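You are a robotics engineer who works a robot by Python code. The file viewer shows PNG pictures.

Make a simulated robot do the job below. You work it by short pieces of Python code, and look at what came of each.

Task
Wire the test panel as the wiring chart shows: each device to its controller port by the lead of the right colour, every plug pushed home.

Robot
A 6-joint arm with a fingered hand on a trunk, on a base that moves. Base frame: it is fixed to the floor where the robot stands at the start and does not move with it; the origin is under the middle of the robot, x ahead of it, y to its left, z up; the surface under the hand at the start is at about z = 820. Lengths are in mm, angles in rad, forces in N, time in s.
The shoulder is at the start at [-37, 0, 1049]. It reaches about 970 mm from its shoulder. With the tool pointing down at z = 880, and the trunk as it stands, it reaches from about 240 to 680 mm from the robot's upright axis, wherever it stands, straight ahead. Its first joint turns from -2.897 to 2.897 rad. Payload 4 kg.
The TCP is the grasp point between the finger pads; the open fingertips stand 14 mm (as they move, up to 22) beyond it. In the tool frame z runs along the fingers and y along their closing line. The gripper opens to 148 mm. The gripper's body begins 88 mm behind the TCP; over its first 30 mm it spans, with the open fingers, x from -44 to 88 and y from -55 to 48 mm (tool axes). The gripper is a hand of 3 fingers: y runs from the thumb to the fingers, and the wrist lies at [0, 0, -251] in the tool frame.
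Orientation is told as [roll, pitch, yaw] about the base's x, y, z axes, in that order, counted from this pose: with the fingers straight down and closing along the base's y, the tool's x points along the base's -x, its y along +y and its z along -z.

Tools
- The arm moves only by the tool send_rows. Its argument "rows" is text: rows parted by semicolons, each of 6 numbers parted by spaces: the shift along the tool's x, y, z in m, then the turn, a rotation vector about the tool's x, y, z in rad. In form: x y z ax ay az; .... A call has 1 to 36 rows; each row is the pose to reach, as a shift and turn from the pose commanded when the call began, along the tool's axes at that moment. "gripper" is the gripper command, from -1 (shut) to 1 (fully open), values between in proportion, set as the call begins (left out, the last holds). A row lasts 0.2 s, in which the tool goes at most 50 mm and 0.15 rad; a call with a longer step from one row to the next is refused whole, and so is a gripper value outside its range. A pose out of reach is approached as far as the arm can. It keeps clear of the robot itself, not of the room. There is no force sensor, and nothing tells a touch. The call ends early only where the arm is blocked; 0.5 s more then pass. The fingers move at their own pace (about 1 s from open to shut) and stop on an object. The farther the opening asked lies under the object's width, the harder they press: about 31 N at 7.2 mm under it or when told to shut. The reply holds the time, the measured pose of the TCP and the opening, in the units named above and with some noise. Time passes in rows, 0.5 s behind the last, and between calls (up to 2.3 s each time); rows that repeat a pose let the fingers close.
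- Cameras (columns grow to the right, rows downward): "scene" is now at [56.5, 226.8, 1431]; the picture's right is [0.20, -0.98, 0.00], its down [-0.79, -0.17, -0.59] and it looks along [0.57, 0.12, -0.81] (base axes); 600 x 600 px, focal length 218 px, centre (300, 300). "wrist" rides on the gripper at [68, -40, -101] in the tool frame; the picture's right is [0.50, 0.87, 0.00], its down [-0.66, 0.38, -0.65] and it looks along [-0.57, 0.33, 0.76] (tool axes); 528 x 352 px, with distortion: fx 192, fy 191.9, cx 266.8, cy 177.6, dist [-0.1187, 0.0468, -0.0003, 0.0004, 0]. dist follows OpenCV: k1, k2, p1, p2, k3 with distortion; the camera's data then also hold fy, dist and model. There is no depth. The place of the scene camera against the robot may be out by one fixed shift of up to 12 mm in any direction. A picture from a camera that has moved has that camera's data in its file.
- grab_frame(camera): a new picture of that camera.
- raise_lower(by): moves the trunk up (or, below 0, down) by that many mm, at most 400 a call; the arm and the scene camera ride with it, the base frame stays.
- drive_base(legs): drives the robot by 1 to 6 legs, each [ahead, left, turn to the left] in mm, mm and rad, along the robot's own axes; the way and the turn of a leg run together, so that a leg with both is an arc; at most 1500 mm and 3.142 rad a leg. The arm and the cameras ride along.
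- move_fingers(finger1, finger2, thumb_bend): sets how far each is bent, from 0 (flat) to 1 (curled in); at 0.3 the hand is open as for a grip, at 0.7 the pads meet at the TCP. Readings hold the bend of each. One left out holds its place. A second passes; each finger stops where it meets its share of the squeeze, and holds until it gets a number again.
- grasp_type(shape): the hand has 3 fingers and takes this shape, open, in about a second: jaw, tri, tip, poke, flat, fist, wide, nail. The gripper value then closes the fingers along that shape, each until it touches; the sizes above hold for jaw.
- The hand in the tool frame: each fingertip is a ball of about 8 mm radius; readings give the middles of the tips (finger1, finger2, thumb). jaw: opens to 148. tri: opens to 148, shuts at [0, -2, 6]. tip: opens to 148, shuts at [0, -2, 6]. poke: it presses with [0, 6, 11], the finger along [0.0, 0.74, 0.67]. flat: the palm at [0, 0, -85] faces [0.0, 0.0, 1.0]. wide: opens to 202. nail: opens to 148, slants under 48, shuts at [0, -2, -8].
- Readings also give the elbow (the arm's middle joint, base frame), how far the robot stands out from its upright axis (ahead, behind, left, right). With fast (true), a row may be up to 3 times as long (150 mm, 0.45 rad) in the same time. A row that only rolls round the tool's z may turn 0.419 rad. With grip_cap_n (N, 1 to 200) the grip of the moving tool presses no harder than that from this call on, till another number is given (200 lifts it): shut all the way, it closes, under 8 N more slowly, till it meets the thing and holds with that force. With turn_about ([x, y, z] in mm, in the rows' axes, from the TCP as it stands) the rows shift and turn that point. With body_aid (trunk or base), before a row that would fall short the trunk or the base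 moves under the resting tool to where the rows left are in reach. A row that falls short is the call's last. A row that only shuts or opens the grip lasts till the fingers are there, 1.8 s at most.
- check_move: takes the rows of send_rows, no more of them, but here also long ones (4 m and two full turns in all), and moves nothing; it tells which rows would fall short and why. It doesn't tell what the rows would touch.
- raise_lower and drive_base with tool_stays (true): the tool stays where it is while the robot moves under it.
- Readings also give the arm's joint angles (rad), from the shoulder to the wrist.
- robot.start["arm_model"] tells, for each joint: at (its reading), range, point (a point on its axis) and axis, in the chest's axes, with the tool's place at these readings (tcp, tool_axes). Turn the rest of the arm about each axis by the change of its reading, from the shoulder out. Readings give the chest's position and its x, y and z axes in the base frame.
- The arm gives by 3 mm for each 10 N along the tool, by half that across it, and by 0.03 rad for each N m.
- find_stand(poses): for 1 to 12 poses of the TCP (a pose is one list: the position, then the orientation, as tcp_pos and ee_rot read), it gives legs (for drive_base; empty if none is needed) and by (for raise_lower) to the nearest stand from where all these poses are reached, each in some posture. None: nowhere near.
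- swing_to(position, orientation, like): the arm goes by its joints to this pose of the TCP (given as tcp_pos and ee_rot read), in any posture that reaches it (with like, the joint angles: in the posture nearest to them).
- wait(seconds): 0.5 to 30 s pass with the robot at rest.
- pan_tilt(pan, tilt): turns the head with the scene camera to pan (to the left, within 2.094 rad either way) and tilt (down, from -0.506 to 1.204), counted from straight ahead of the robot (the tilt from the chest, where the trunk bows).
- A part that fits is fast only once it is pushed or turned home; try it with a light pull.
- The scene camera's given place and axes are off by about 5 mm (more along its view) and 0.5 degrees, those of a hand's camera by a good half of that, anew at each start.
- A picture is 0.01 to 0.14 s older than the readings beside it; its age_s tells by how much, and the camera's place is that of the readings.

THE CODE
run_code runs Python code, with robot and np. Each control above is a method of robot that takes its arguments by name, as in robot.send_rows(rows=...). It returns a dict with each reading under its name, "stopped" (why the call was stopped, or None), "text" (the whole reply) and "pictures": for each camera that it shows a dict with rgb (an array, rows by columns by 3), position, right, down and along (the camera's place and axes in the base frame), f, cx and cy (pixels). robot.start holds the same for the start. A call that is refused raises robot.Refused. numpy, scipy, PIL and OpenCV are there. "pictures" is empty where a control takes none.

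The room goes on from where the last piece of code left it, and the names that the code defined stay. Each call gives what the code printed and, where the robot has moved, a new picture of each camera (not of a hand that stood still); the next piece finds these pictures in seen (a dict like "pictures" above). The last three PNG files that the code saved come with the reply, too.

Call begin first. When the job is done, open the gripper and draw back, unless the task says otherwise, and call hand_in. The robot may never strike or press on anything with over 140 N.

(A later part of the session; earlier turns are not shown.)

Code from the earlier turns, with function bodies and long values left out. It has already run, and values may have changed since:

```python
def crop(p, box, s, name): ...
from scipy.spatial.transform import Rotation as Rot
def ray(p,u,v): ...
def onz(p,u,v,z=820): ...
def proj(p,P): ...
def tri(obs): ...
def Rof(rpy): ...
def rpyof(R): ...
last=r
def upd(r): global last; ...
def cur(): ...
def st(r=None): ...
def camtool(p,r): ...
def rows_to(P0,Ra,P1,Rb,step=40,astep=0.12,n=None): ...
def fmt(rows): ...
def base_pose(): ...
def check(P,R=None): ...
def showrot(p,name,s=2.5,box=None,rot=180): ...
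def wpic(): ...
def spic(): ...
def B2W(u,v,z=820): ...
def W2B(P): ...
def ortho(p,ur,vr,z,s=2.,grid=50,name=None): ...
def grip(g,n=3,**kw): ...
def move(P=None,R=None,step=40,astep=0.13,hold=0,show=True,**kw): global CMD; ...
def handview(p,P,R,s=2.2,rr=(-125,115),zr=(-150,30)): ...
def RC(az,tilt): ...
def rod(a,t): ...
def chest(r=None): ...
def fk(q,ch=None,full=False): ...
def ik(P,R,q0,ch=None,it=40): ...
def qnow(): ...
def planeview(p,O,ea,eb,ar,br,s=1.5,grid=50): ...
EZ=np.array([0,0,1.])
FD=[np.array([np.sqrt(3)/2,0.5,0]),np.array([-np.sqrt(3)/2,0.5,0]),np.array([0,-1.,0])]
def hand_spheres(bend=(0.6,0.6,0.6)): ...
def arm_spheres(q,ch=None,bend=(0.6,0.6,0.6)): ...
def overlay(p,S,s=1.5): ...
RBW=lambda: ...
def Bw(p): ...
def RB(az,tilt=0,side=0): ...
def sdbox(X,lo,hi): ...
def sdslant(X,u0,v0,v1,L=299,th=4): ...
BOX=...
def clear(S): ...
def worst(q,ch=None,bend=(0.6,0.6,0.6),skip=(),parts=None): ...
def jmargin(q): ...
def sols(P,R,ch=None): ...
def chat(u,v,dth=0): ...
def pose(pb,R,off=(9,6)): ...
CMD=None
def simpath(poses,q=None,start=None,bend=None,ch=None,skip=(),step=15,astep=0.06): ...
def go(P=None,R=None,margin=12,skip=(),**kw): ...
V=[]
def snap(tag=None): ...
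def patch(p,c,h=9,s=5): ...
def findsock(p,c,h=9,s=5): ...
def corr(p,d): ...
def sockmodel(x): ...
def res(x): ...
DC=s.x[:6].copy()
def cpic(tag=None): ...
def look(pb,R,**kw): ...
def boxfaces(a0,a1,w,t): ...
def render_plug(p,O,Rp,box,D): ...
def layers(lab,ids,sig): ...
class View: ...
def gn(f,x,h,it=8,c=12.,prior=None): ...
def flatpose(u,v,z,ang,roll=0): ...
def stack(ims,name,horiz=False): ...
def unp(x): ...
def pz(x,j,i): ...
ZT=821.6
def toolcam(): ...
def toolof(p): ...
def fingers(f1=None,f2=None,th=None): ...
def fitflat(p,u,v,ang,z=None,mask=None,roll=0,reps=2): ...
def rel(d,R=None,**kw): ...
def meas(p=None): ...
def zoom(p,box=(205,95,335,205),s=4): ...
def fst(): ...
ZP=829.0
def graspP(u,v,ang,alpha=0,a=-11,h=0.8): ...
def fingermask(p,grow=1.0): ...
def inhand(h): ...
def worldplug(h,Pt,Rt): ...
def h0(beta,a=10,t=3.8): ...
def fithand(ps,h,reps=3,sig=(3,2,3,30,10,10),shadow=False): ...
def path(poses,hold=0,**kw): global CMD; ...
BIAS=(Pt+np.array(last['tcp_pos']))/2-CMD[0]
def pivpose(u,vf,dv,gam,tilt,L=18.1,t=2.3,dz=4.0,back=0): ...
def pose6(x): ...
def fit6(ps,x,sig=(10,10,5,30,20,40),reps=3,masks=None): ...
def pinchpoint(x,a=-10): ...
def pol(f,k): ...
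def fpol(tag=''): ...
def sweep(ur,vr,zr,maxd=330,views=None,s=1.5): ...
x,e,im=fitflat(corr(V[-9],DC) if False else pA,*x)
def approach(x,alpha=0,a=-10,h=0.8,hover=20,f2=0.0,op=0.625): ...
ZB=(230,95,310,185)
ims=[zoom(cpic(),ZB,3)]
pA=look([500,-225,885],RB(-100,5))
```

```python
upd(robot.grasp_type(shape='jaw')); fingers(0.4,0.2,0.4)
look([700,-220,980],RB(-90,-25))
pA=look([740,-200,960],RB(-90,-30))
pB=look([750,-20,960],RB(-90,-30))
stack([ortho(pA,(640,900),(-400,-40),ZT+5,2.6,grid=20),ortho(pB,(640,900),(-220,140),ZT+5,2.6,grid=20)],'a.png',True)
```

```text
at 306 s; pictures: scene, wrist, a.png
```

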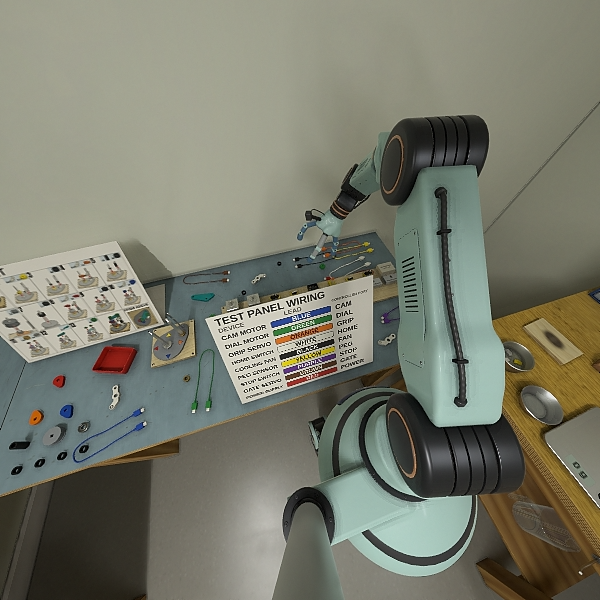

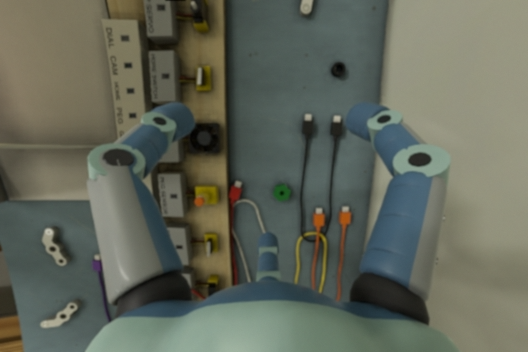

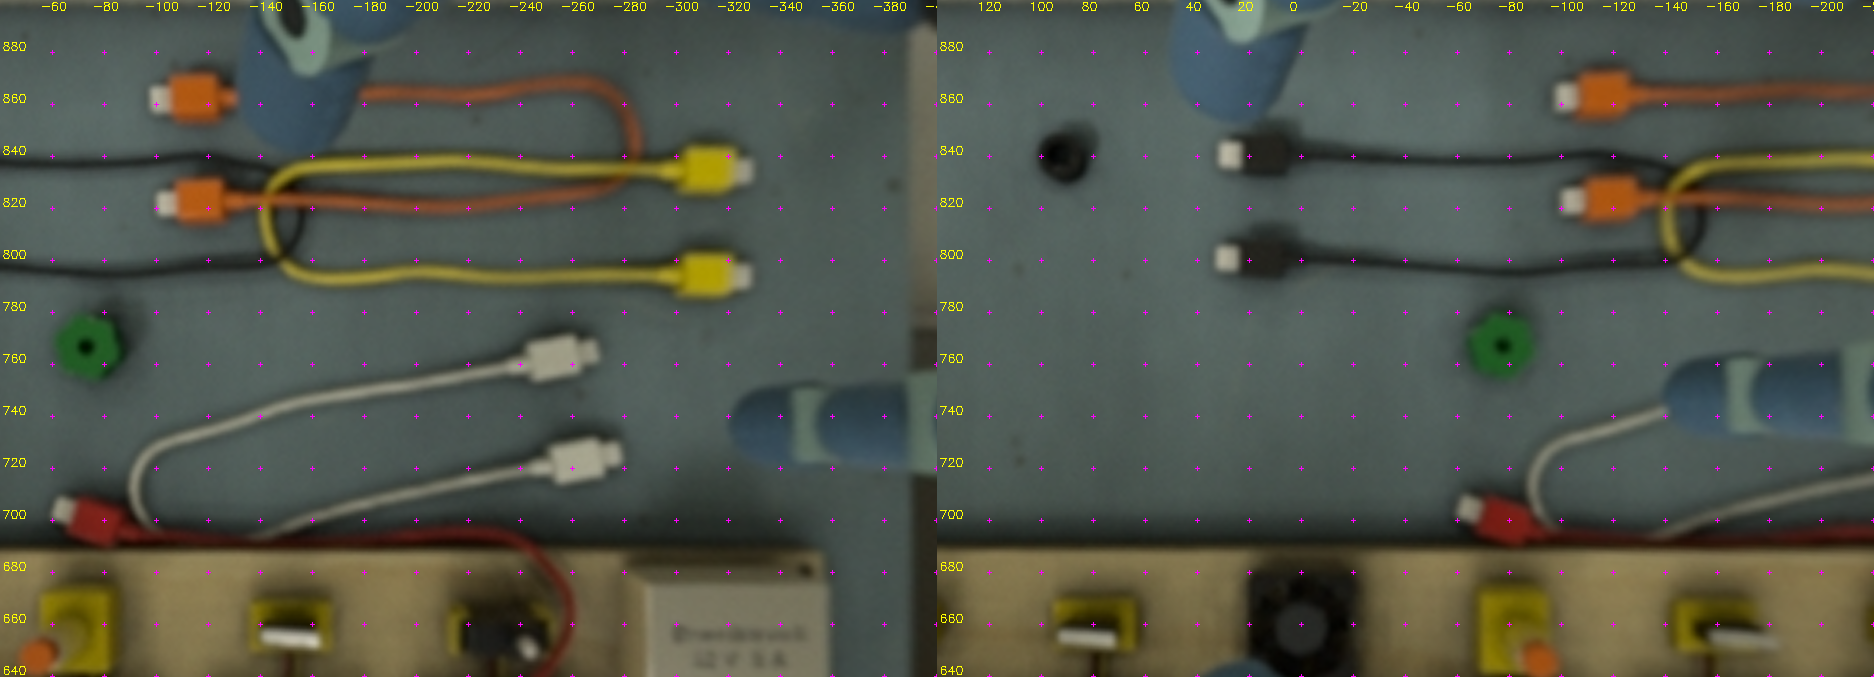

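```python
x,e,im=fitflat(pB,800.5,20,90); print(x,e)
grip(-0.3,1,grip_cap_n=6); fingers(0.6,0,0.6)
xP=approach(x,alpha=0,h=0.3); ims=[zoom(cpic(),ZB,3)]
for b in (0.655,0.69):
    fingers(b,None,b); upd(robot.wait(seconds=0.5)); fpol(b); ims.append(zoom(cpic(),ZB,3))
upd(robot.wait(seconds=2)); fpol(b); ims.append(zoom(cpic(),ZB,3))
rel([0,0,10],step=4,hold=2,show=False); fpol(); ims.append(zoom(cpic(),ZB,3))
upd(robot.wait(seconds=3)); fpol(b); ims.append(zoom(cpic(),ZB,3))
stack(ims,'a.png',True)
```

```text
[800.9  24.2  95. ] 4.293863021077839
[801.8  22.8  87.5] 5.8 [ -1.8  -1.5 -18.8]
z above target 0.13734274094383636
0.655 316.6 [0.66, 0.03, 0.64] (r 15.4 l  1.1 z  6.1) (r111.4 l -0.7 z-12.5) (r 17.8 l  0.0 z  4.6)
0.69 318.6 [0.65, 0.03, 0.68] (r 15.0 l  0.4 z  8.3) (r111.4 l -0.7 z-12.5) (r 15.0 l  0.2 z  8.6)
0.69 320.6 [0.65, 0.03, 0.68] (r 15.0 l  0.4 z  8.3) (r111.4 l -0.7 z-12.5) (r 15.0 l  0.2 z  8.6)
 321.6 [0.65, 0.03, 0.69] (r 15.0 l  1.7 z  7.6) (r111.4 l -0.7 z-12.5) (r 14.6 l -0.5 z  7.6)
0.69 324.6 [0.65, 0.03, 0.69] (r 15.0 l  1.7 z  7.6) (r111.4 l -0.7 z-12.5) (r 14.6 l -0.5 z  7.6)
at 325 s; pictures: scene, wrist, a.png
```

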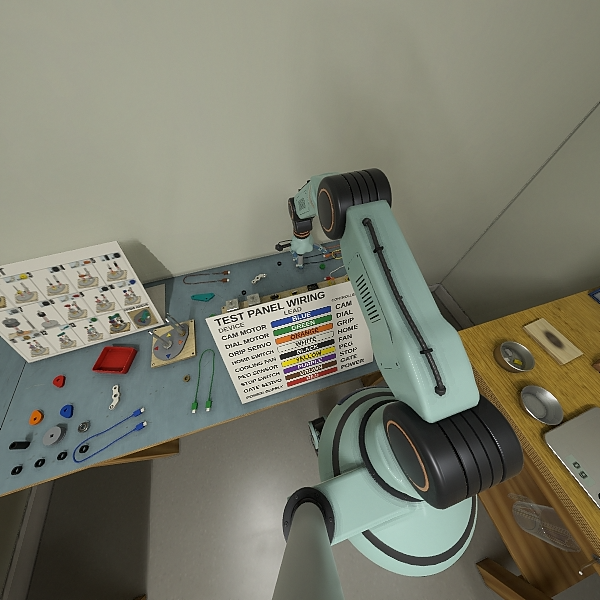

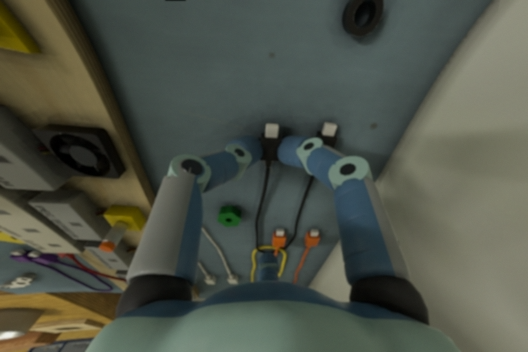

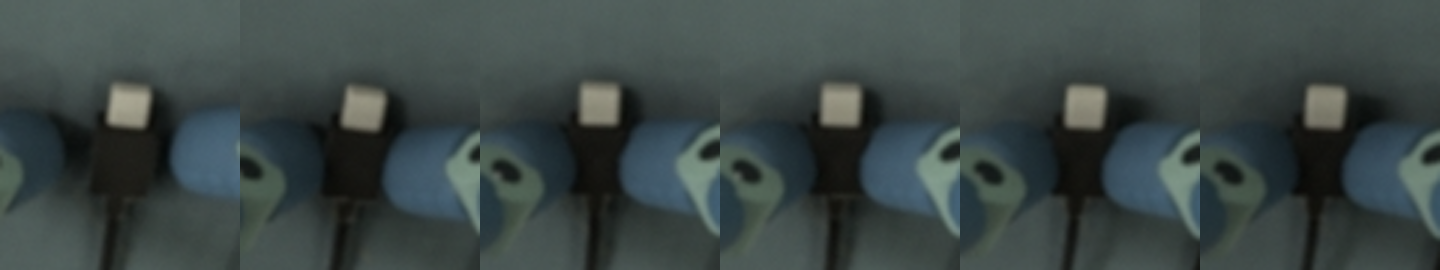

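```python
PIN=(7.5,7.8)
pp=np.array([xP[0],xP[1]-10,0.])
R=RB(xP[2]-180,35)
go(pose(pp+[0,0,ZT+25],R,PIN)-BIAS,R,hold=2,margin=3,show=False); ims=[]; hs=[]
ZB2=(240,105,305,180)
for hz in (25,19,16,14,12,10.5):
    move(pose(pp+[0,0,ZT+hz],R,PIN)-BIAS,R,hold=2,step=1.5,show=False); p=cpic(); hs.append(p); ims.append(zoom(p,ZB2,4)); print(hz,W2B(meas(p)[0]-CMD[0]-BIAS),end=' '); fpol()
move(pose(pp+[0,0,ZT+25],R,PIN)-BIAS,R,hold=2,step=5,show=False); p=cpic(); hs.append(p); ims.append(zoom(p,ZB2,4))
stack(ims,'a.png',True)
```

```text
25 [ 0.8 -0.1 -0.8]  326.8 [0.65, 0.03, 0.69] (r 14.5 l  2.7 z  7.7) (r111.4 l -0.7 z-12.5) (r 14.6 l -0.5 z  7.6)
19 [ 0.2 -0.  -0.8]  328.3 [0.65, 0.03, 0.69] (r 14.5 l  2.7 z  7.7) (r111.4 l -0.7 z-12.5) (r 14.6 l -0.5 z  7.6)
16 [ 0.   0.1 -0.7]  329.4 [0.65, 0.03, 0.69] (r 14.5 l  2.7 z  7.7) (r111.4 l -0.7 z-12.5) (r 14.6 l -0.5 z  7.6)
14 [ 0.4 -0.  -0.2]  330.3 [0.65, 0.03, 0.69] (r 14.5 l  2.7 z  7.7) (r111.4 l -0.7 z-12.5) (r 14.6 l -0.5 z  7.6)
12 [-0.1  0.7 -0.1]  331.2 [0.65, 0.03, 0.69] (r 13.7 l  3.5 z  6.5) (r111.4 l -0.7 z-12.5) (r 14.6 l -0.5 z  7.6)
10.5 [ 0.4 -0.6 -0. ]  332.1 [0.66, 0.03, 0.69] (r 13.7 l  3.5 z  6.5) (r111.4 l -0.7 z-12.5) (r 13.2 l  0.0 z  7.5)
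at 333 s; pictures: scene, wrist, a.png
```

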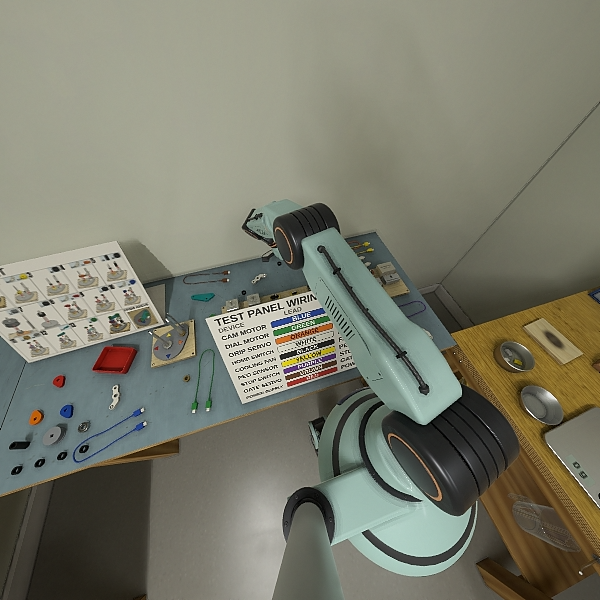

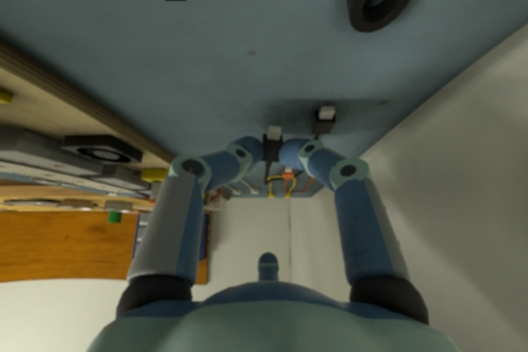

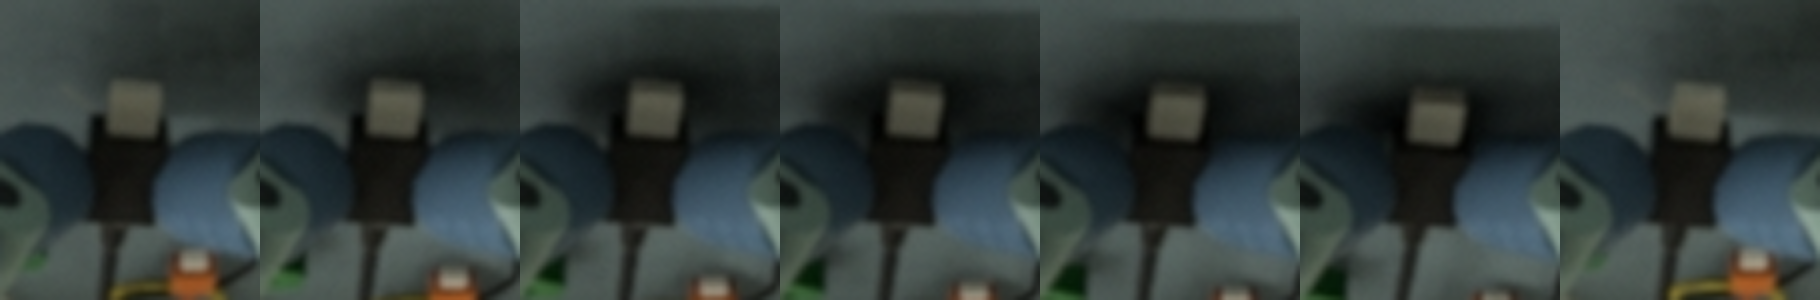

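```python
R=RB(xP[2]-180,0)
go(pose(pp+[0,0,ZT+22],R,PIN)-BIAS,R,margin=3,show=False)
move(pose(pp+[0,0,ZT+9.5],R,PIN)-BIAS,R,step=5,hold=1,show=False)
fingers(0.62,None,0.62); upd(robot.wait(seconds=0.7)); rel([0,0,60],step=15,show=False)
pK=cpic()
go(Bw([700,-120,980]),RB(-90,10),show=False)
fingers(0.5,0.0,0.68)
go(Bw([520,-260,950]),RB(-90,12),show=False)
pA=look([485,-240,870],RB(-90,12))
stack([ortho(pK,(770,860),(-30,60),ZT+6,5,grid=10),ortho(pA,(430,540),(-270,-160),ZT+6,4.5,grid=10)],'a.png',True)
```

```text
at 344 s; pictures: scene, wrist, a.png
```

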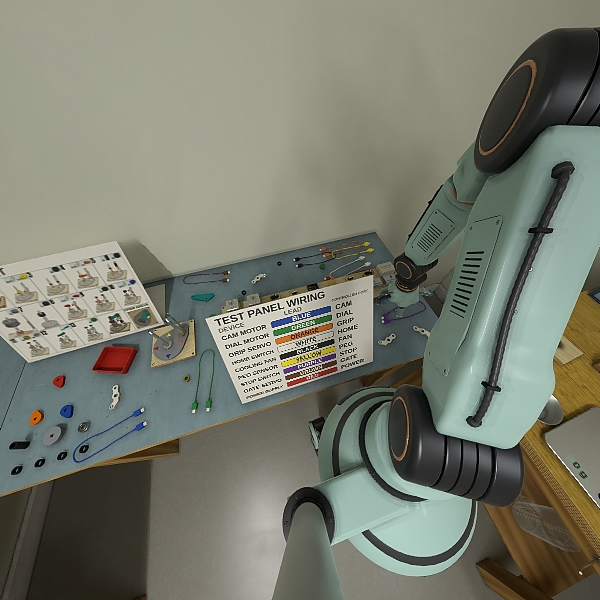

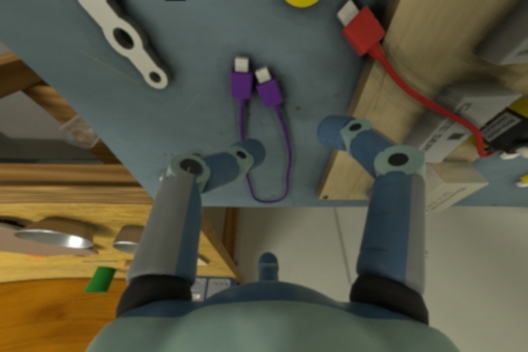

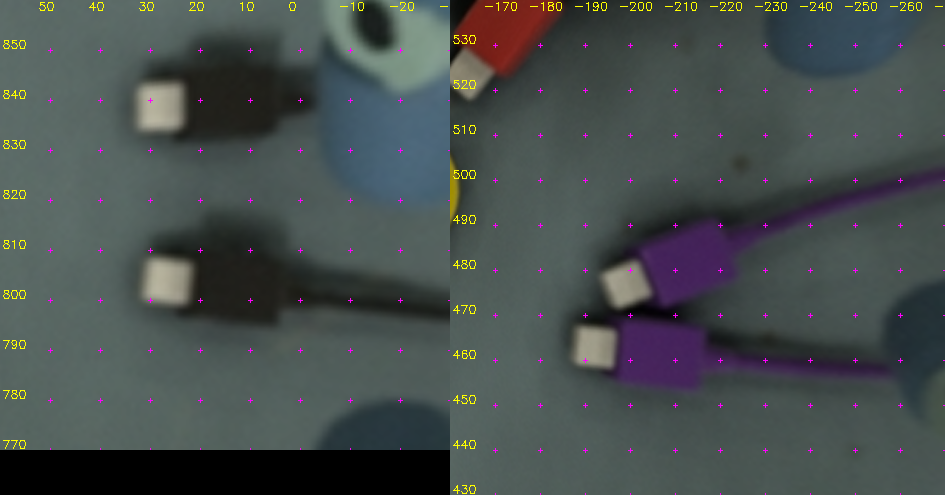

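```python
fingers(0.8,None,0.66); upd(robot.wait(seconds=0.6)); fpol()
def tipP(k,pb,R): return Bw(pb)-R@np.array(last['fingertips'][k])-BIAS
R=RB(-90,12)
move(tipP(2,[474,-242,850],R),R,hold=1,show=False); BIAS=meas()[0]-CMD[0]; print(BIAS)
move(tipP(2,[474,-242,830.3],R),R,step=8,show=False)
move(tipP(2,[472,-218,830.3],R),R,step=5,show=False)
move(tipP(2,[487,-212,830.3],R),R,step=4,show=False)
move(tipP(2,[484,-214,860],R),R,step=10,show=False)
fingers(0.55,0,0.55)
pA=look([490,-240,870],RB(-90,12))
ortho(pA,(430,540),(-270,-160),ZT+6,4.5,grid=10,name='a.png');
```

```text
346.3 [0.64, 0.03, 0.66] (r 22.0 l -0.3 z  1.5) (r111.4 l -0.7 z-12.5) (r 15.5 l  0.4 z  5.6)
[-2.6 -1.8  0.7]
at 354 s; pictures: scene, wrist, a.png
```

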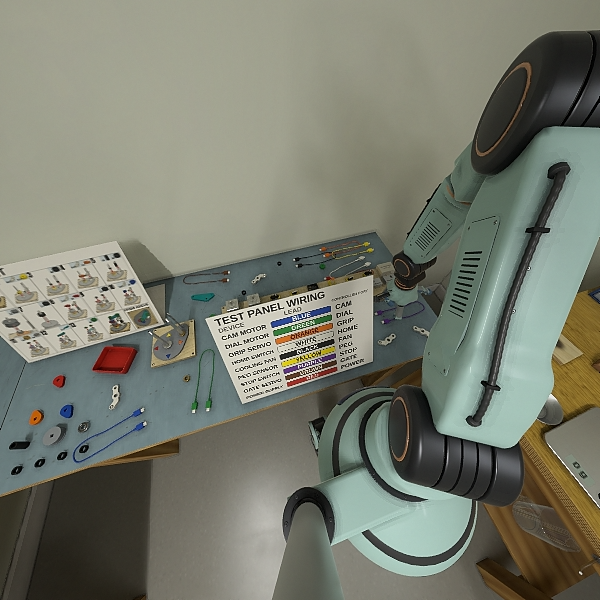

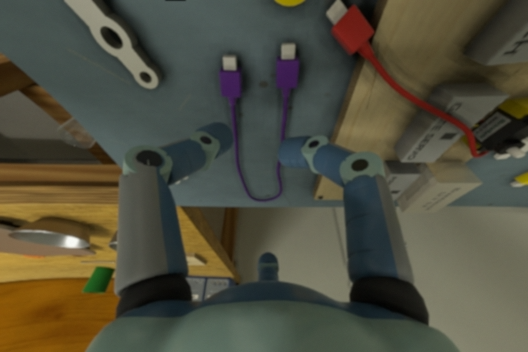

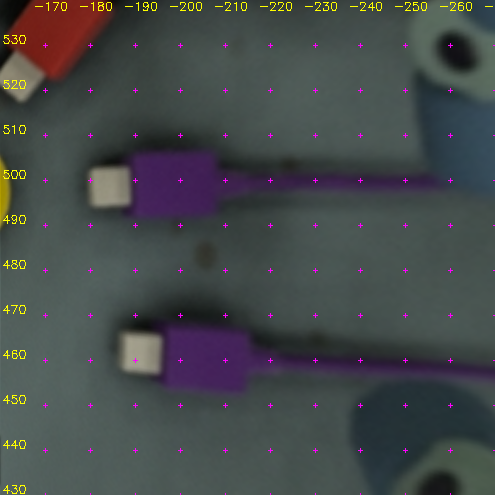

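```python
_bb=[0,0.15,0.3,0.45,0.55,0.65,0.72,0.8,0.9,1.0]; _rr=[113,99,82,54,36.3,17.2,4.5,-8,-17.7,-21]
def setf(f1,f2,th,tol=2.5):
    for i in range(5):
        f=last['fingertips']; need={}
        for k,(n,b) in enumerate((('f1',f1),('f2',f2),('th',th))):
            if b is None: continue
            if i==0 or abs(np.array(f[k])@FD[k]-np.interp(b,_bb,_rr))>tol or abs(np.array(f[k])@np.cross(EZ,FD[k]))>2.5: need[n]=b
        if not need: return
        fingers(**need); upd(robot.wait(seconds=0.5))
    fpol('setf failed'); raise RuntimeError('fingers')
PIN0=(7.5,6)
def graspP(u,v,ang,alpha=0,a=-11,h=0.8,z0=0):
    R=RB(ang-180,-alpha); d=np.array([np.cos(np.radians(ang)),np.sin(np.radians(ang))])
    return pose([u+a*d[0],v+a*d[1],ZP+h+z0],R,PIN0),R
def approach(x,alpha=0,a=-10,h=0.3,hover=20,f2=0.0,op=0.625,z0=0):
    P,R=graspP(*x,alpha=alpha,a=a,h=h,z0=z0)
    go(P+[0,0,50]-BIAS,R,show=False); setf(op,f2,op)
    go(P+[0,0,hover]-BIAS,R,hold=2,margin=4,show=False)
    p=cpic(); x2,e,im=fitflat(p,*x,z=ZT+4.3+z0,mask=fingermask(p)); Pt,Rt=toolof(p); P,R=graspP(*x2,alpha=alpha,a=a,h=h,z0=z0)
    d=P-Pt; d[2]=P[2]-(Pt[2]+last['tcp_pos'][2])/2; print(x2,round(e,1),d)
    rel(d,step=8,hold=2,show=False); print('z above target %.1f'%(meas()[0][2]-P[2])); return x2
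def cap(n): upd(robot.send_rows(rows='0 0 0 0 0 0',grip_cap_n=n))
def pinch():
    fingers(0.655,None,0.655); upd(robot.wait(seconds=0.5)); fingers(0.69,None,0.69); upd(robot.wait(seconds=1)); fpol('pinch')
cap(7)
x,e,im=fitflat(pA,499,-189,90); print(x,e)
xP=approach(x,alpha=-12); pinch(); ims=[zoom(cpic(),ZB2,4)]
rel([0,0,40],step=8,show=False); fpol()
R=RB(-90,40)
go(pose([540,-190,885],R,PIN)-BIAS,R,show=False)
go(pose([572,-160,872],R,PIN)-BIAS,R,hold=2,margin=4,show=False)
p=cpic(); BIAS=meas(p)[0]-CMD[0]; ims.append(zoom(p,ZB2,4)); fpol()
path([pivpose(572,-139.9,1,50,40,back=3,dz=dz,t=0.5) for dz in (-4,-2,0,2,4)],hold=1); ims.append(zoom(cpic(),ZB2,4))
for gs in ([50,47,44,41],[38,35,32]):
    path([pivpose(572,-139.9,1,g,40,t=0.5) for g in gs],hold=1); p=cpic(); ims.append(zoom(p,ZB2,4)); fpol()
stack(ims,'a.png',True)
```

```text
[ 498.9 -188.5   91.9] 4.337655124035258
Traceback (most recent call last):
  File "code55", line 28, in <module>
    xP=approach(x,alpha=-12); pinch(); ims=[zoom(cpic(),ZB2,4)]
  File "code55", line 19, in approach
    go(P+[0,0,hover]-BIAS,R,hold=2,margin=4,show=False)
    ~~^^^^^^^^^^^^^^^^^^^^^^^^^^^^^^^^^^^^^^^^^^^^^^^^^
  File "code23", line 17, in go
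    if not s['ok'] or s['clear'][0]<margin: raise RuntimeError('path check: %s'%s)
                                            ^^^^^^^^^^^^^^^^^^^^^^^^^^^^^^^^^^^^^^
RuntimeError: path check: {'ok': np.True_, 'why': '', 'q': array([ 0.4,  0.6,  0. ,  2.2, -0.9,  0.2,  1. ]), 'clear': (2.8, 'chart', 'wrist'), 'jm': np.float64(0.31), 'dq': np.float64(0.13)}
at 358 s; pictures: scene, wrist
```

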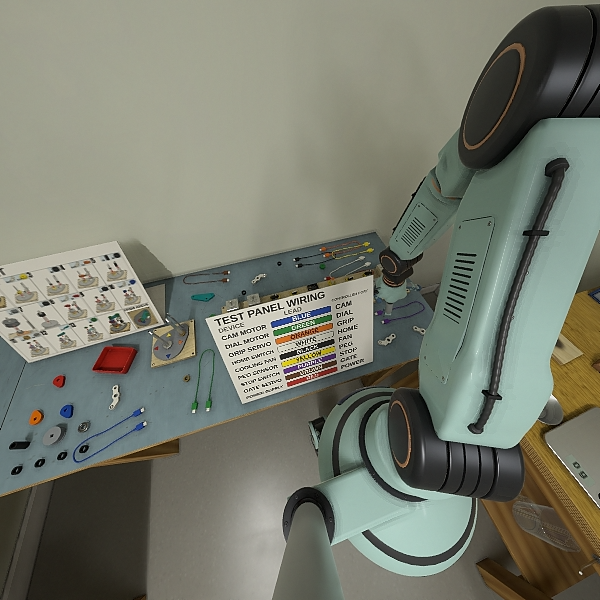

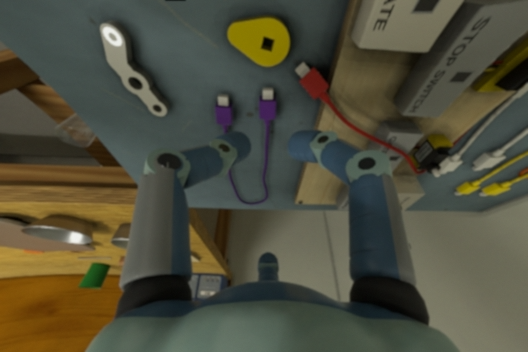

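```python
def armok(poses,margin=8):
    q=qnow();P0,Ra=base_pose();wm=(1e9,)
    for P,R in poses:
        for row in rows_to(P0,Ra,P,R,15,0.06):
            q,e=ik(P0+Ra@row[:3]*1000,Ra@Rot.from_rotvec(row[3:]).as_matrix(),q)
            w=worst(q,None,last['bend'],parts=[1,2,3,4,5,6,7])
            if e>1 or jmargin(q)<0.02 or w[0]<margin: raise RuntimeError('arm check %s %s %s'%(e,q,w))
            wm=min(wm,w)
        P0,Ra=P,R
    return wm
def approach(x,alpha=0,a=-10,h=0.3,hover=20,f2=0.0,op=0.625,z0=0):
    P,R=graspP(*x,alpha=alpha,a=a,h=h,z0=z0); armok([(P+[0,0,50],R),(P,R)])
    go(P+[0,0,50]-BIAS,R,show=False); setf(op,f2,op)
    go(P+[0,0,hover]-BIAS,R,hold=2,margin=4,show=False)
    p=cpic(); x2,e,im=fitflat(p,*x,z=ZT+4.3+z0,mask=fingermask(p)); Pt,Rt=toolof(p); P,R=graspP(*x2,alpha=alpha,a=a,h=h,z0=z0)
    d=P-Pt; d[2]=P[2]-(Pt[2]+last['tcp_pos'][2])/2; print(x2,round(e,1),d)
    rel(d,step=8,hold=2,show=False); print('z above target %.1f'%(meas()[0][2]-P[2])); return x2
xP=approach(x,alpha=4); pinch(); ims=[zoom(cpic(),ZB2,4)]
rel([0,0,40],step=8,show=False); fpol()
go(pose([570,-190,885],RB(-90,0),PIN)-BIAS,RB(-90,0),show=False)
R=RB(-90,40)
go(pose([572,-175,885],R,PIN)-BIAS,R,show=False)
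go(pose([572,-160,872],R,PIN)-BIAS,R,hold=2,margin=4,show=False)
p=cpic(); BIAS=meas(p)[0]-CMD[0]; ims.append(zoom(p,ZB2,4)); fpol()
path([pivpose(572,-139.9,1,50,40,back=3,dz=dz,t=0.5) for dz in (-4,-2,0,2,4)],hold=1); ims.append(zoom(cpic(),ZB2,4))
for gs in ([50,47,44,41],[38,35,32]):
    path([pivpose(572,-139.9,1,g,40,t=0.5) for g in gs],hold=1); p=cpic(); ims.append(zoom(p,ZB2,4)); fpol()
stack(ims,'a.png',True)
```

```text
[ 499.3 -188.8   92.8] 5.0 [  0.7  -0.9 -20.2]
z above target 0.1
pinch 365.7 [0.62, 0.03, 0.7] (r 23.5 l -0.7 z  4.4) (r111.4 l -0.7 z-12.5) (r  9.7 l  0.3 z  6.2)
 367.4 [0.63, 0.03, 0.69] (r 23.2 l -0.9 z  3.6) (r111.4 l -0.7 z-12.5) (r  9.9 l  0.3 z  6.1)
 370.7 [0.63, 0.03, 0.69] (r 23.2 l -0.9 z  3.6) (r109.9 l  0.4 z-13.5) (r  9.9 l  0.3 z  6.1)
 373.2 [0.63, 0.03, 0.69] (r 23.2 l -0.9 z  3.6) (r109.9 l  0.4 z-13.5) (r  9.9 l  0.3 z  6.1)
 374.1 [0.63, 0.03, 0.69] (r 23.2 l -0.9 z  3.6) (r109.9 l  0.4 z-13.5) (r  9.9 l  0.3 z  6.1)
at 374 s; pictures: scene, wrist, a.png
```

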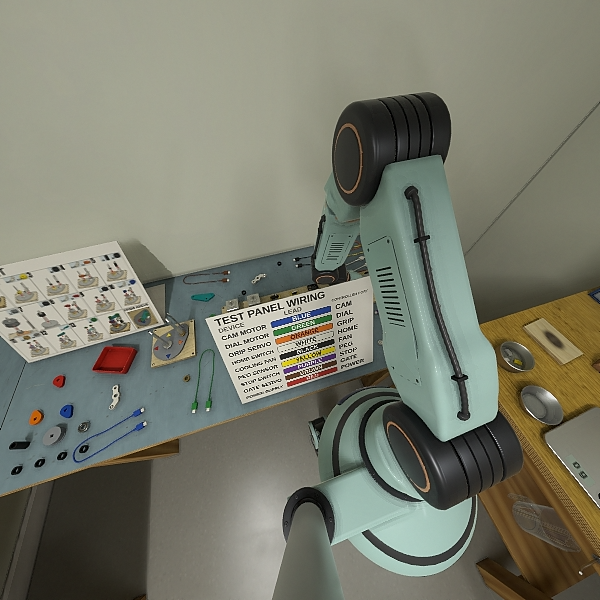

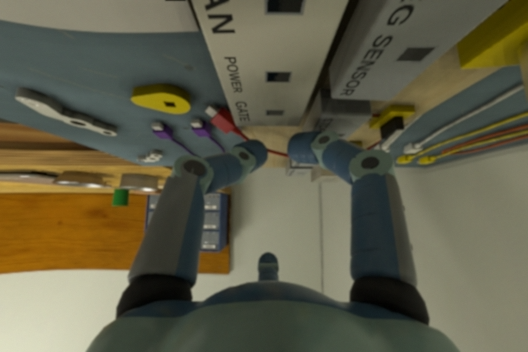

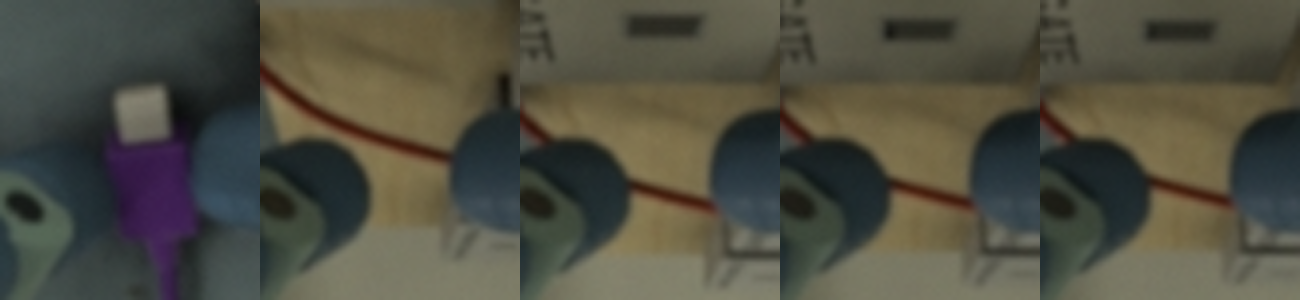

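```python
rel([0,0,40],step=15,show=False)
go(Bw([580,-220,930]),RB(-90,0),show=False)
for b in (0.5,0.625):
    fingers(b,None,b); upd(robot.wait(seconds=1)); fpol(b)
upd(robot.grasp_type(shape='jaw')); upd(robot.wait(seconds=0.5)); fpol('reset')
grip(-0.6,5); fpol('grip')
fingers(None,0,None); upd(robot.wait(seconds=1)); fpol('f2')
for b in (0.655,0.69,0.625,0.655,0.69,0.625):
    fingers(b,None,b); upd(robot.wait(seconds=0.5)); fpol(b)
```

```text
0.5 379.3 [0.5, 0.03, 0.56] (r 45.1 l -1.0 z  6.1) (r109.9 l  0.4 z-13.5) (r 34.6 l  0.0 z  6.2)
0.625 381.6 [0.62, 0.03, 0.63] (r 23.4 l  0.3 z  5.4) (r109.9 l  0.4 z-13.5) (r 22.7 l -0.2 z  5.2)
reset 383.1 [0.3, 0.3, 0.3] (r 82.0 l -0.1 z  6.1) (r 81.9 l -0.5 z  5.8) (r 82.3 l -0.1 z  6.3)
grip 386.4 [0.62, 0.62, 0.62] (r 23.7 l  0.1 z  5.3) (r 23.4 l  0.1 z  6.2) (r 23.3 l  0.0 z  6.1)
f2 388.7 [0.62, 0.42, 0.62] (r 22.9 l -0.3 z  6.1) (r 58.7 l  0.6 z  8.3) (r 23.3 l  0.0 z  6.1)
0.655 390.5 [0.65, 0.22, 0.65] (r 16.4 l -0.1 z  6.7) (r 91.2 l -0.4 z  0.7) (r 17.6 l -0.4 z  6.1)
0.69 392.3 [0.69, 0.05, 0.69] (r 10.3 l  0.7 z  5.1) (r109.4 l  0.8 z-12.2) (r 10.0 l  0.4 z  6.7)
0.625 394.1 [0.64, 0.0, 0.63] (r 20.1 l -0.3 z  5.8) (r116.1 l  0.4 z-16.6) (r 22.2 l  0.6 z  5.6)
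0.655 395.9 [0.65, 0.0, 0.65] (r 17.8 l  0.1 z  5.6) (r112.8 l -0.1 z-13.6) (r 17.5 l  0.5 z  6.1)
0.69 397.6 [0.69, 0.0, 0.69] (r 10.3 l -0.5 z  5.9) (r112.8 l -0.1 z-13.6) (r 10.2 l -0.1 z  5.9)
0.625 399.3 [0.64, 0.0, 0.62] (r 19.8 l -0.2 z  6.0) (r112.8 l -0.1 z-13.6) (r 22.8 l  0.7 z  5.5)
at 399 s; pictures: scene, wrist
```

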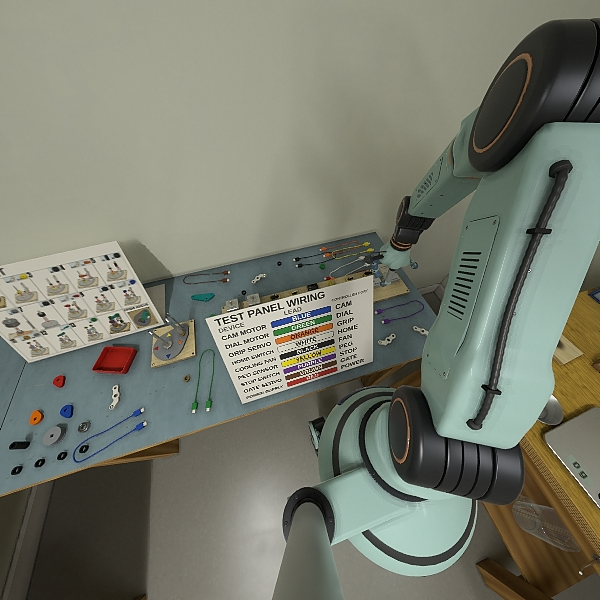

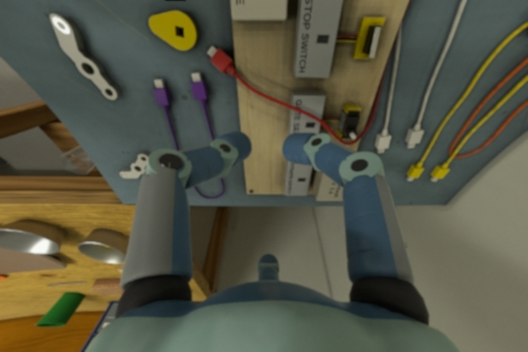

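```python
def rlz(k): f=np.array(last['fingertips'][k]); return f@FD[k],f@np.cross(EZ,FD[k]),f[2]
def prep(g=-0.6,f2=0.0):
    grip(g,4,grip_cap_n=200)
    fingers(None,f2,None); upd(robot.wait(seconds=0.6))
def approach(x,alpha=0,a=-10,h=0.8,hover=20,f2=0.0,g=-0.6,z0=0):
    P,R=graspP(*x,alpha=alpha,a=a,h=h,z0=z0); armok([(P+[0,0,50],R),(P,R)])
    go(P+[0,0,50]-BIAS,R,show=False); prep(g,f2)
    go(P+[0,0,hover]-BIAS,R,hold=2,margin=4,show=False)
    p=cpic(); x2,e,im=fitflat(p,*x,z=ZT+4.3+z0,mask=fingermask(p)); Pt,Rt=toolof(p); P,R=graspP(*x2,alpha=alpha,a=a,h=h,z0=z0)
    d=P-Pt; d[2]=P[2]-(Pt[2]+last['tcp_pos'][2])/2; print(x2,round(e,1),d)
    rel(d,step=8,hold=2,show=False); print('z above target %.1f'%(meas()[0][2]-P[2])); return x2
def pinch(n=7):
    cap(n); fingers(0.655,None,0.655); upd(robot.wait(seconds=0.5)); fingers(0.69,None,0.69); upd(robot.wait(seconds=1.5)); fpol('pinch')
    a,b=rlz(0),rlz(2)
    if not(12<a[0]<19 and 11<b[0]<19 and abs(a[1])<4): raise RuntimeError('bad pinch')
prep()
pA=look([510,-230,880],RB(-90,0))
q_=ortho(pA,(430,540),(-270,-160),ZT+6,4.5,grid=10)
x,e,im=fitflat(pA,502,-190,95); print(x,e); stack([q_,im],'a.png',True)
```

```text
[ 504.8 -191.5   94.1] 4.653738829281939
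at 404 s; pictures: scene, wrist, a.png
```

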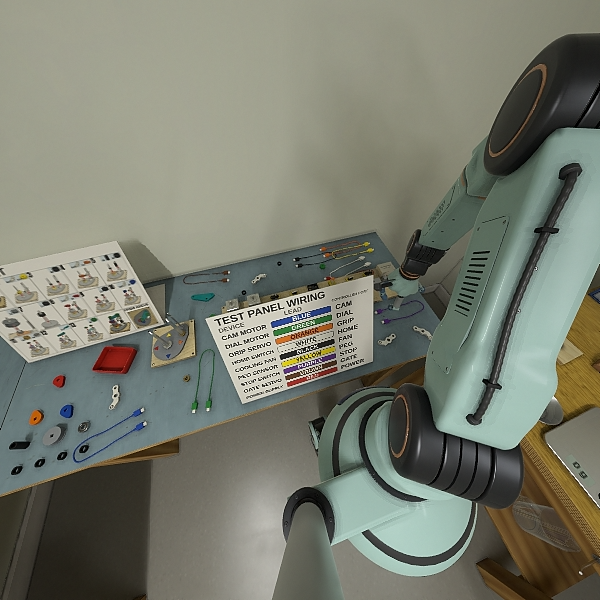

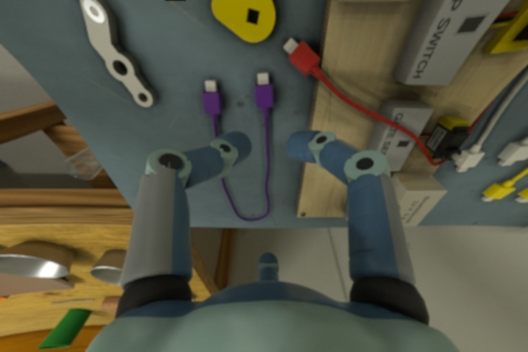

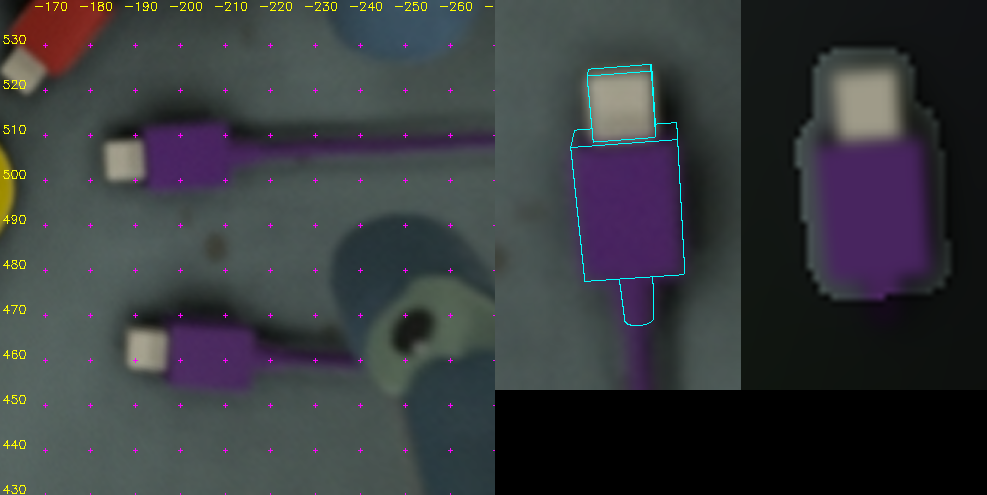

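```python
x,e,im=fitflat(pA,461,-197,88); print(x,e)
P,R=graspP(*x,alpha=5); print(simpath([(P+[0,0,50],R),(P+[0,0,10],R)]))
xP=approach(x,alpha=5); pinch(); ims=[zoom(cpic(),ZB2,4)]
rel([0,0,40],step=8,show=False); fpol()
go(pose([570,-190,885],RB(-90,0),PIN)-BIAS,RB(-90,0),show=False)
R=RB(-90,40)
go(pose([572,-175,885],R,PIN)-BIAS,R,show=False)
go(pose([572,-160,872],R,PIN)-BIAS,R,hold=2,margin=4,show=False)
p=cpic(); BIAS=meas(p)[0]-CMD[0]; ims.append(zoom(p,ZB2,4)); fpol()
path([pivpose(572,-139.9,1,50,40,back=3,dz=dz,t=0.5) for dz in (-4,-2,0,2,4)],hold=1); ims.append(zoom(cpic(),ZB2,4))
for gs in ([50,47,44,41],[38,35,32]):
    path([pivpose(572,-139.9,1,g,40,t=0.5) for g in gs],hold=1); p=cpic(); ims.append(zoom(p,ZB2,4)); fpol()
stack(ims,'a.png',True)
```

```text
[ 461.8 -196.6   85.5] 4.3706214647687744
{'ok': np.True_, 'why': '', 'q': array([ 0.7,  0.7,  0. ,  2.2,  0.4,  0.3, -0.5]), 'clear': (12.1, 'table', 'tip'), 'jm': np.float64(0.34), 'dq': np.float64(0.06)}
[ 462.3 -196.5   87.1] 5.0 [  1.5  -0.  -19.9]
z above target 0.4
pinch 414.3 [0.64, 0.0, 0.68] (r 17.4 l  0.5 z  8.2) (r116.4 l -0.1 z-18.4) (r 10.2 l  0.2 z  4.2)
Traceback (most recent call last):
  File "code59", line 4, in <module>
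    xP=approach(x,alpha=5); pinch(); ims=[zoom(cpic(),ZB2,4)]
                            ~~~~~^^
  File "code58", line 16, in pinch
    if not(12<a[0]<19 and 11<b[0]<19 and abs(a[1])<4): raise RuntimeError('bad pinch')
                                                       ^^^^^^^^^^^^^^^^^^^^^^^^^^^^^^^
RuntimeError: bad pinch
at 414 s; pictures: scene, wrist
```

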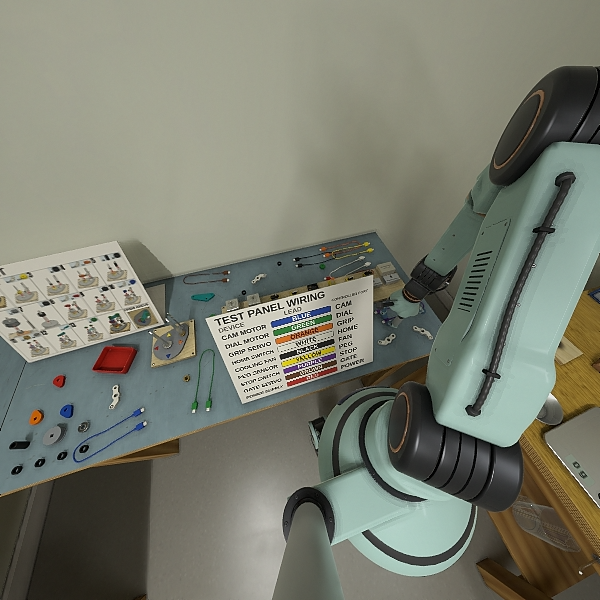

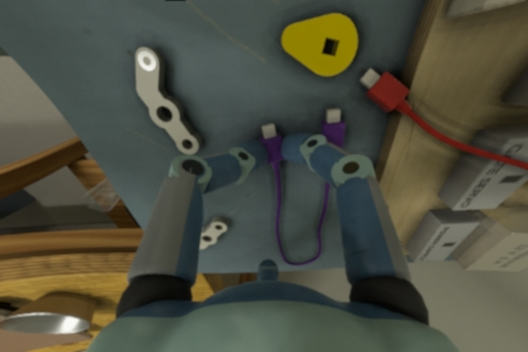

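```python
ims=[zoom(cpic(),ZB2,5)]
rel([0,0,10],step=4,hold=2,show=False); fpol(); ims.append(zoom(cpic(),ZB2,5))
upd(robot.wait(seconds=2)); fpol(); ims.append(zoom(cpic(),ZB2,5))
stack(ims,'a.png',True)
```

```text
415.4 [0.62, 0.0, 0.69] (r 19.0 l  0.3 z 10.1) (r113.9 l  0.4 z-14.5) (r  5.6 l -0.7 z  3.3)
 417.5 [0.62, 0.0, 0.69] (r 19.0 l  0.3 z 10.1) (r113.3 l  0.4 z-14.1) (r  5.6 l -0.7 z  3.3)
at 418 s; pictures: scene, wrist, a.png
```

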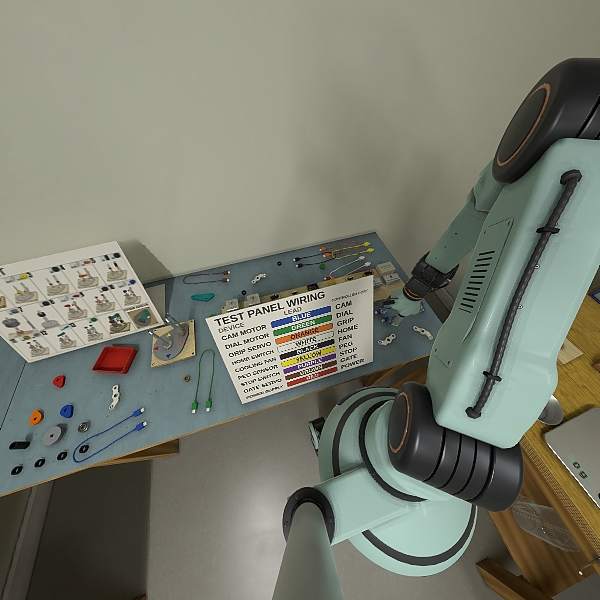

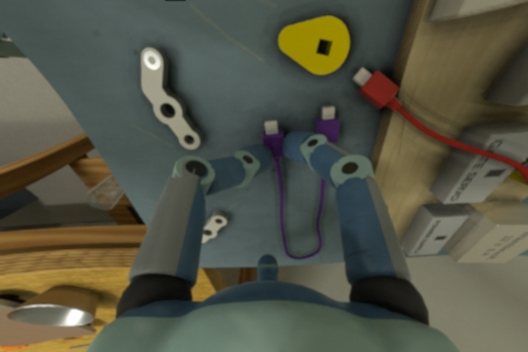

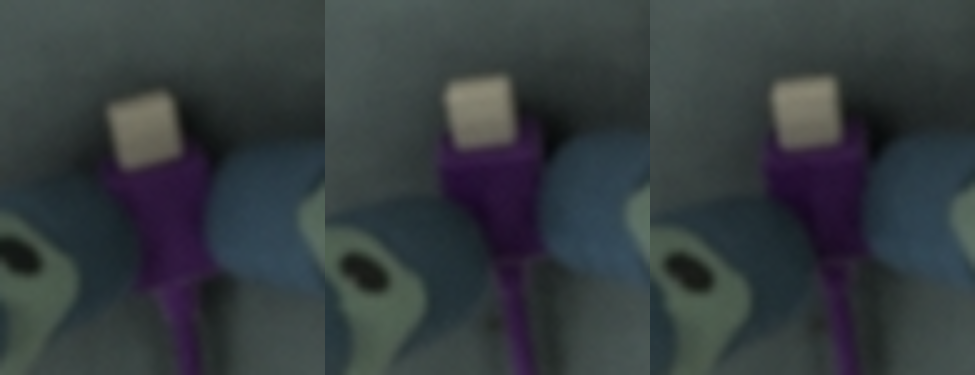

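```python
grip(-0.6,3,grip_cap_n=200); rel([0,0,35],step=12,show=False)
upd(robot.grasp_type(shape='nail')); grip(-0.55,6); fpol()
pA=cpic(); x,e,im=fitflat(pA,462,-196,88,mask=fingermask(pA)); print(x,e)
P,R=graspP(*x,alpha=0,a=-9,h=0); armok([(P+[0,0,20],R),(P+[0,0,-12],R)])
move(P+[0,0,12]-BIAS,R,hold=2,show=False)
p=cpic(); x,e,im=fitflat(p,*x); Pt,Rt=toolof(p); P,R=graspP(*x,alpha=0,a=-9,h=0); d=P-Pt; print(x,e,d)
rel(d+[0,0,-3],step=6,hold=1,show=False); ims=[]
for i in range(8):
    p=cpic(); Pm,_=meas(p); print(round(CMD[0][2],1),Pm[2].round(1),W2B(Pm-CMD[0]),end=''); fpol()
    if i in (0,7) or Pm[2]-CMD[0][2]>2.4: ims.append(zoom(p,(205,110,335,215),4))
    if Pm[2]-CMD[0][2]>2.4: break
    if i<7: rel([0,0,-1.2],hold=1,show=False)
stack(ims,'a.png',True)
```

```text
424.0 [0.66, 0.66, 0.54] (r 24.3 l  0.4 z -8.7) (r 23.8 l -0.8 z -8.3) (r 24.8 l  0.0 z -7.2)
[ 460.  -190.1   83.9] 11.597836557022143
[ 461.2 -185.8   84. ] 4.869592404708416 [  1.4   3.6 -12. ]
831.6 832.3 [-1.7 -0.9  0.7] 425.9 [0.66, 0.66, 0.54] (r 24.3 l  0.4 z -8.7) (r 23.8 l -0.8 z -8.3) (r 24.8 l  0.0 z -7.2)
830.4 830.4 [-1.5 -0.4 -0. ] 426.4 [0.66, 0.66, 0.54] (r 24.3 l  0.4 z -8.7) (r 23.8 l -0.8 z -8.3) (r 24.8 l  0.0 z -7.2)
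829.2 829.8 [-1.6 -0.4  0.7] 426.9 [0.66, 0.66, 0.54] (r 24.3 l  0.4 z -8.7) (r 23.8 l -0.8 z -8.3) (r 24.8 l  0.0 z -7.2)
828.0 828.9 [-2.  -1.   0.9] 427.4 [0.66, 0.66, 0.54] (r 24.3 l  0.4 z -8.7) (r 23.8 l -0.8 z -8.3) (r 24.8 l  0.0 z -7.2)
826.8 828.0 [-1.6 -0.9  1.2] 428.0 [0.66, 0.66, 0.54] (r 24.3 l  0.4 z -8.7) (r 23.8 l -0.8 z -8.3) (r 24.8 l  0.0 z -7.2)
825.6 825.8 [-2.8 -0.7  0.2] 428.5 [0.66, 0.66, 0.54] (r 24.3 l  0.4 z -8.7) (r 23.8 l -0.8 z -8.3) (r 24.8 l  0.0 z -7.2)
824.4 824.3 [-1.4 -0.9 -0.1] 429.0 [0.66, 0.66, 0.54] (r 24.3 l  0.4 z -8.7) (r 23.8 l -0.8 z -8.3) (r 24.8 l  0.0 z -7.2)
823.2 823.2 [-1.6 -0.7 -0. ] 429.6 [0.66, 0.66, 0.54] (r 24.3 l  0.4 z -8.7) (r 23.8 l -0.8 z -8.3) (r 24.8 l  0.0 z -7.2)
at 430 s; pictures: scene, wrist, a.png
```

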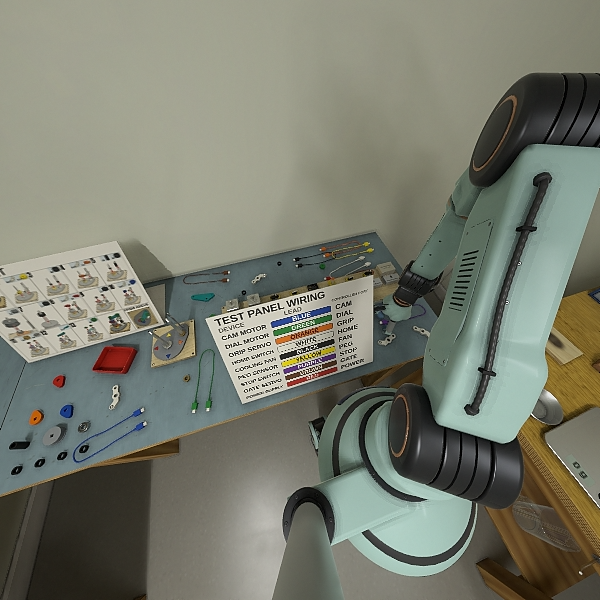

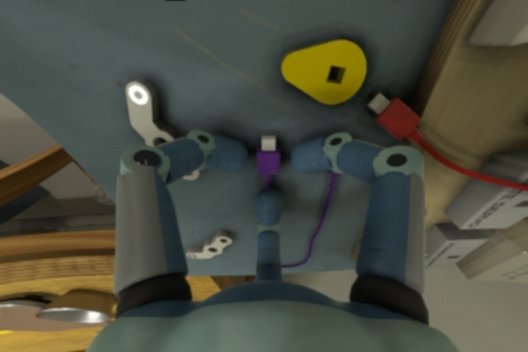

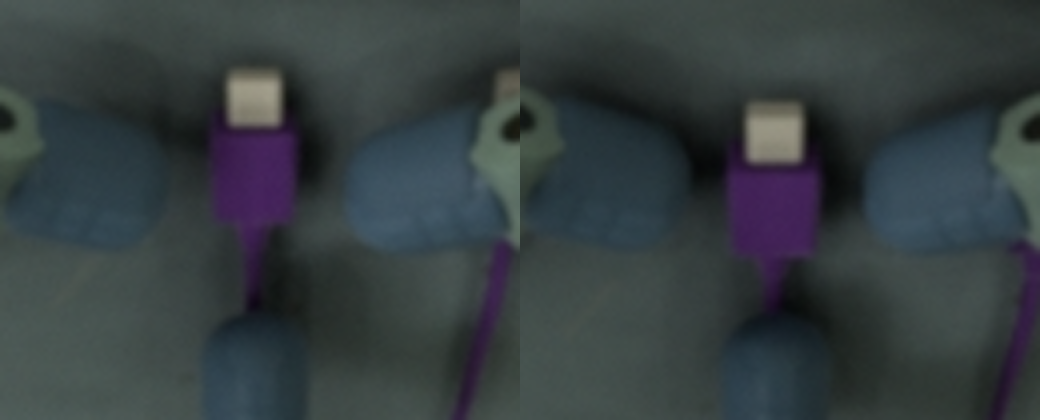

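```python
for i in range(5):
    rel([0,0,-1.0],hold=1,show=False)
    p=cpic(); Pm,_=meas(p); print(round(CMD[0][2],1),Pm[2].round(1),W2B(Pm-CMD[0]),end=''); fpol()
    if Pm[2]-CMD[0][2]>1.6: break
ZB3=(205,110,335,215); ims=[zoom(p,ZB3,3)]
grip(-1,1,grip_cap_n=5); fpol(); ims.append(zoom(cpic(),ZB3,3))
upd(robot.wait(seconds=2)); fpol(); ims.append(zoom(cpic(),ZB3,3))
rel([0,0,16],step=8,hold=2,show=False); fpol(); ims.append(zoom(cpic(),ZB3,3))
stack(ims,'a.png',True)
```

```text
822.2 822.8 [-1.6 -0.7  0.6] 430.1 [0.66, 0.66, 0.54] (r 24.3 l -0.1 z -9.1) (r 23.8 l -0.8 z -8.3) (r 24.8 l  0.0 z -7.2)
821.2 822.7 [-1.1 -0.7  1.5] 431.0 [0.65, 0.66, 0.54] (r 24.5 l -0.1 z -7.0) (r 23.8 l -0.8 z -8.3) (r 24.8 l  0.0 z -7.2)
820.2 822.3 [-1.6 -1.9  2.1] 431.7 [0.66, 0.66, 0.54] (r 24.7 l -0.2 z -8.4) (r 24.3 l -0.1 z -9.1) (r 24.8 l  0.0 z -7.2)
 433.2 [0.71, 0.68, 0.59] (r 15.2 l  1.1 z -7.7) (r 21.8 l -0.1 z -8.7) (r 16.0 l  0.5 z -8.2)
 435.2 [0.71, 0.69, 0.59] (r 14.3 l  0.8 z -7.9) (r 21.3 l -1.0 z -9.4) (r 16.0 l  0.5 z -8.2)
 436.0 [0.72, 0.71, 0.59] (r 13.4 l  2.3 z -7.9) (r 17.4 l  0.0 z -9.9) (r 16.0 l  0.5 z -8.2)
at 436 s; pictures: scene, wrist, a.png
```

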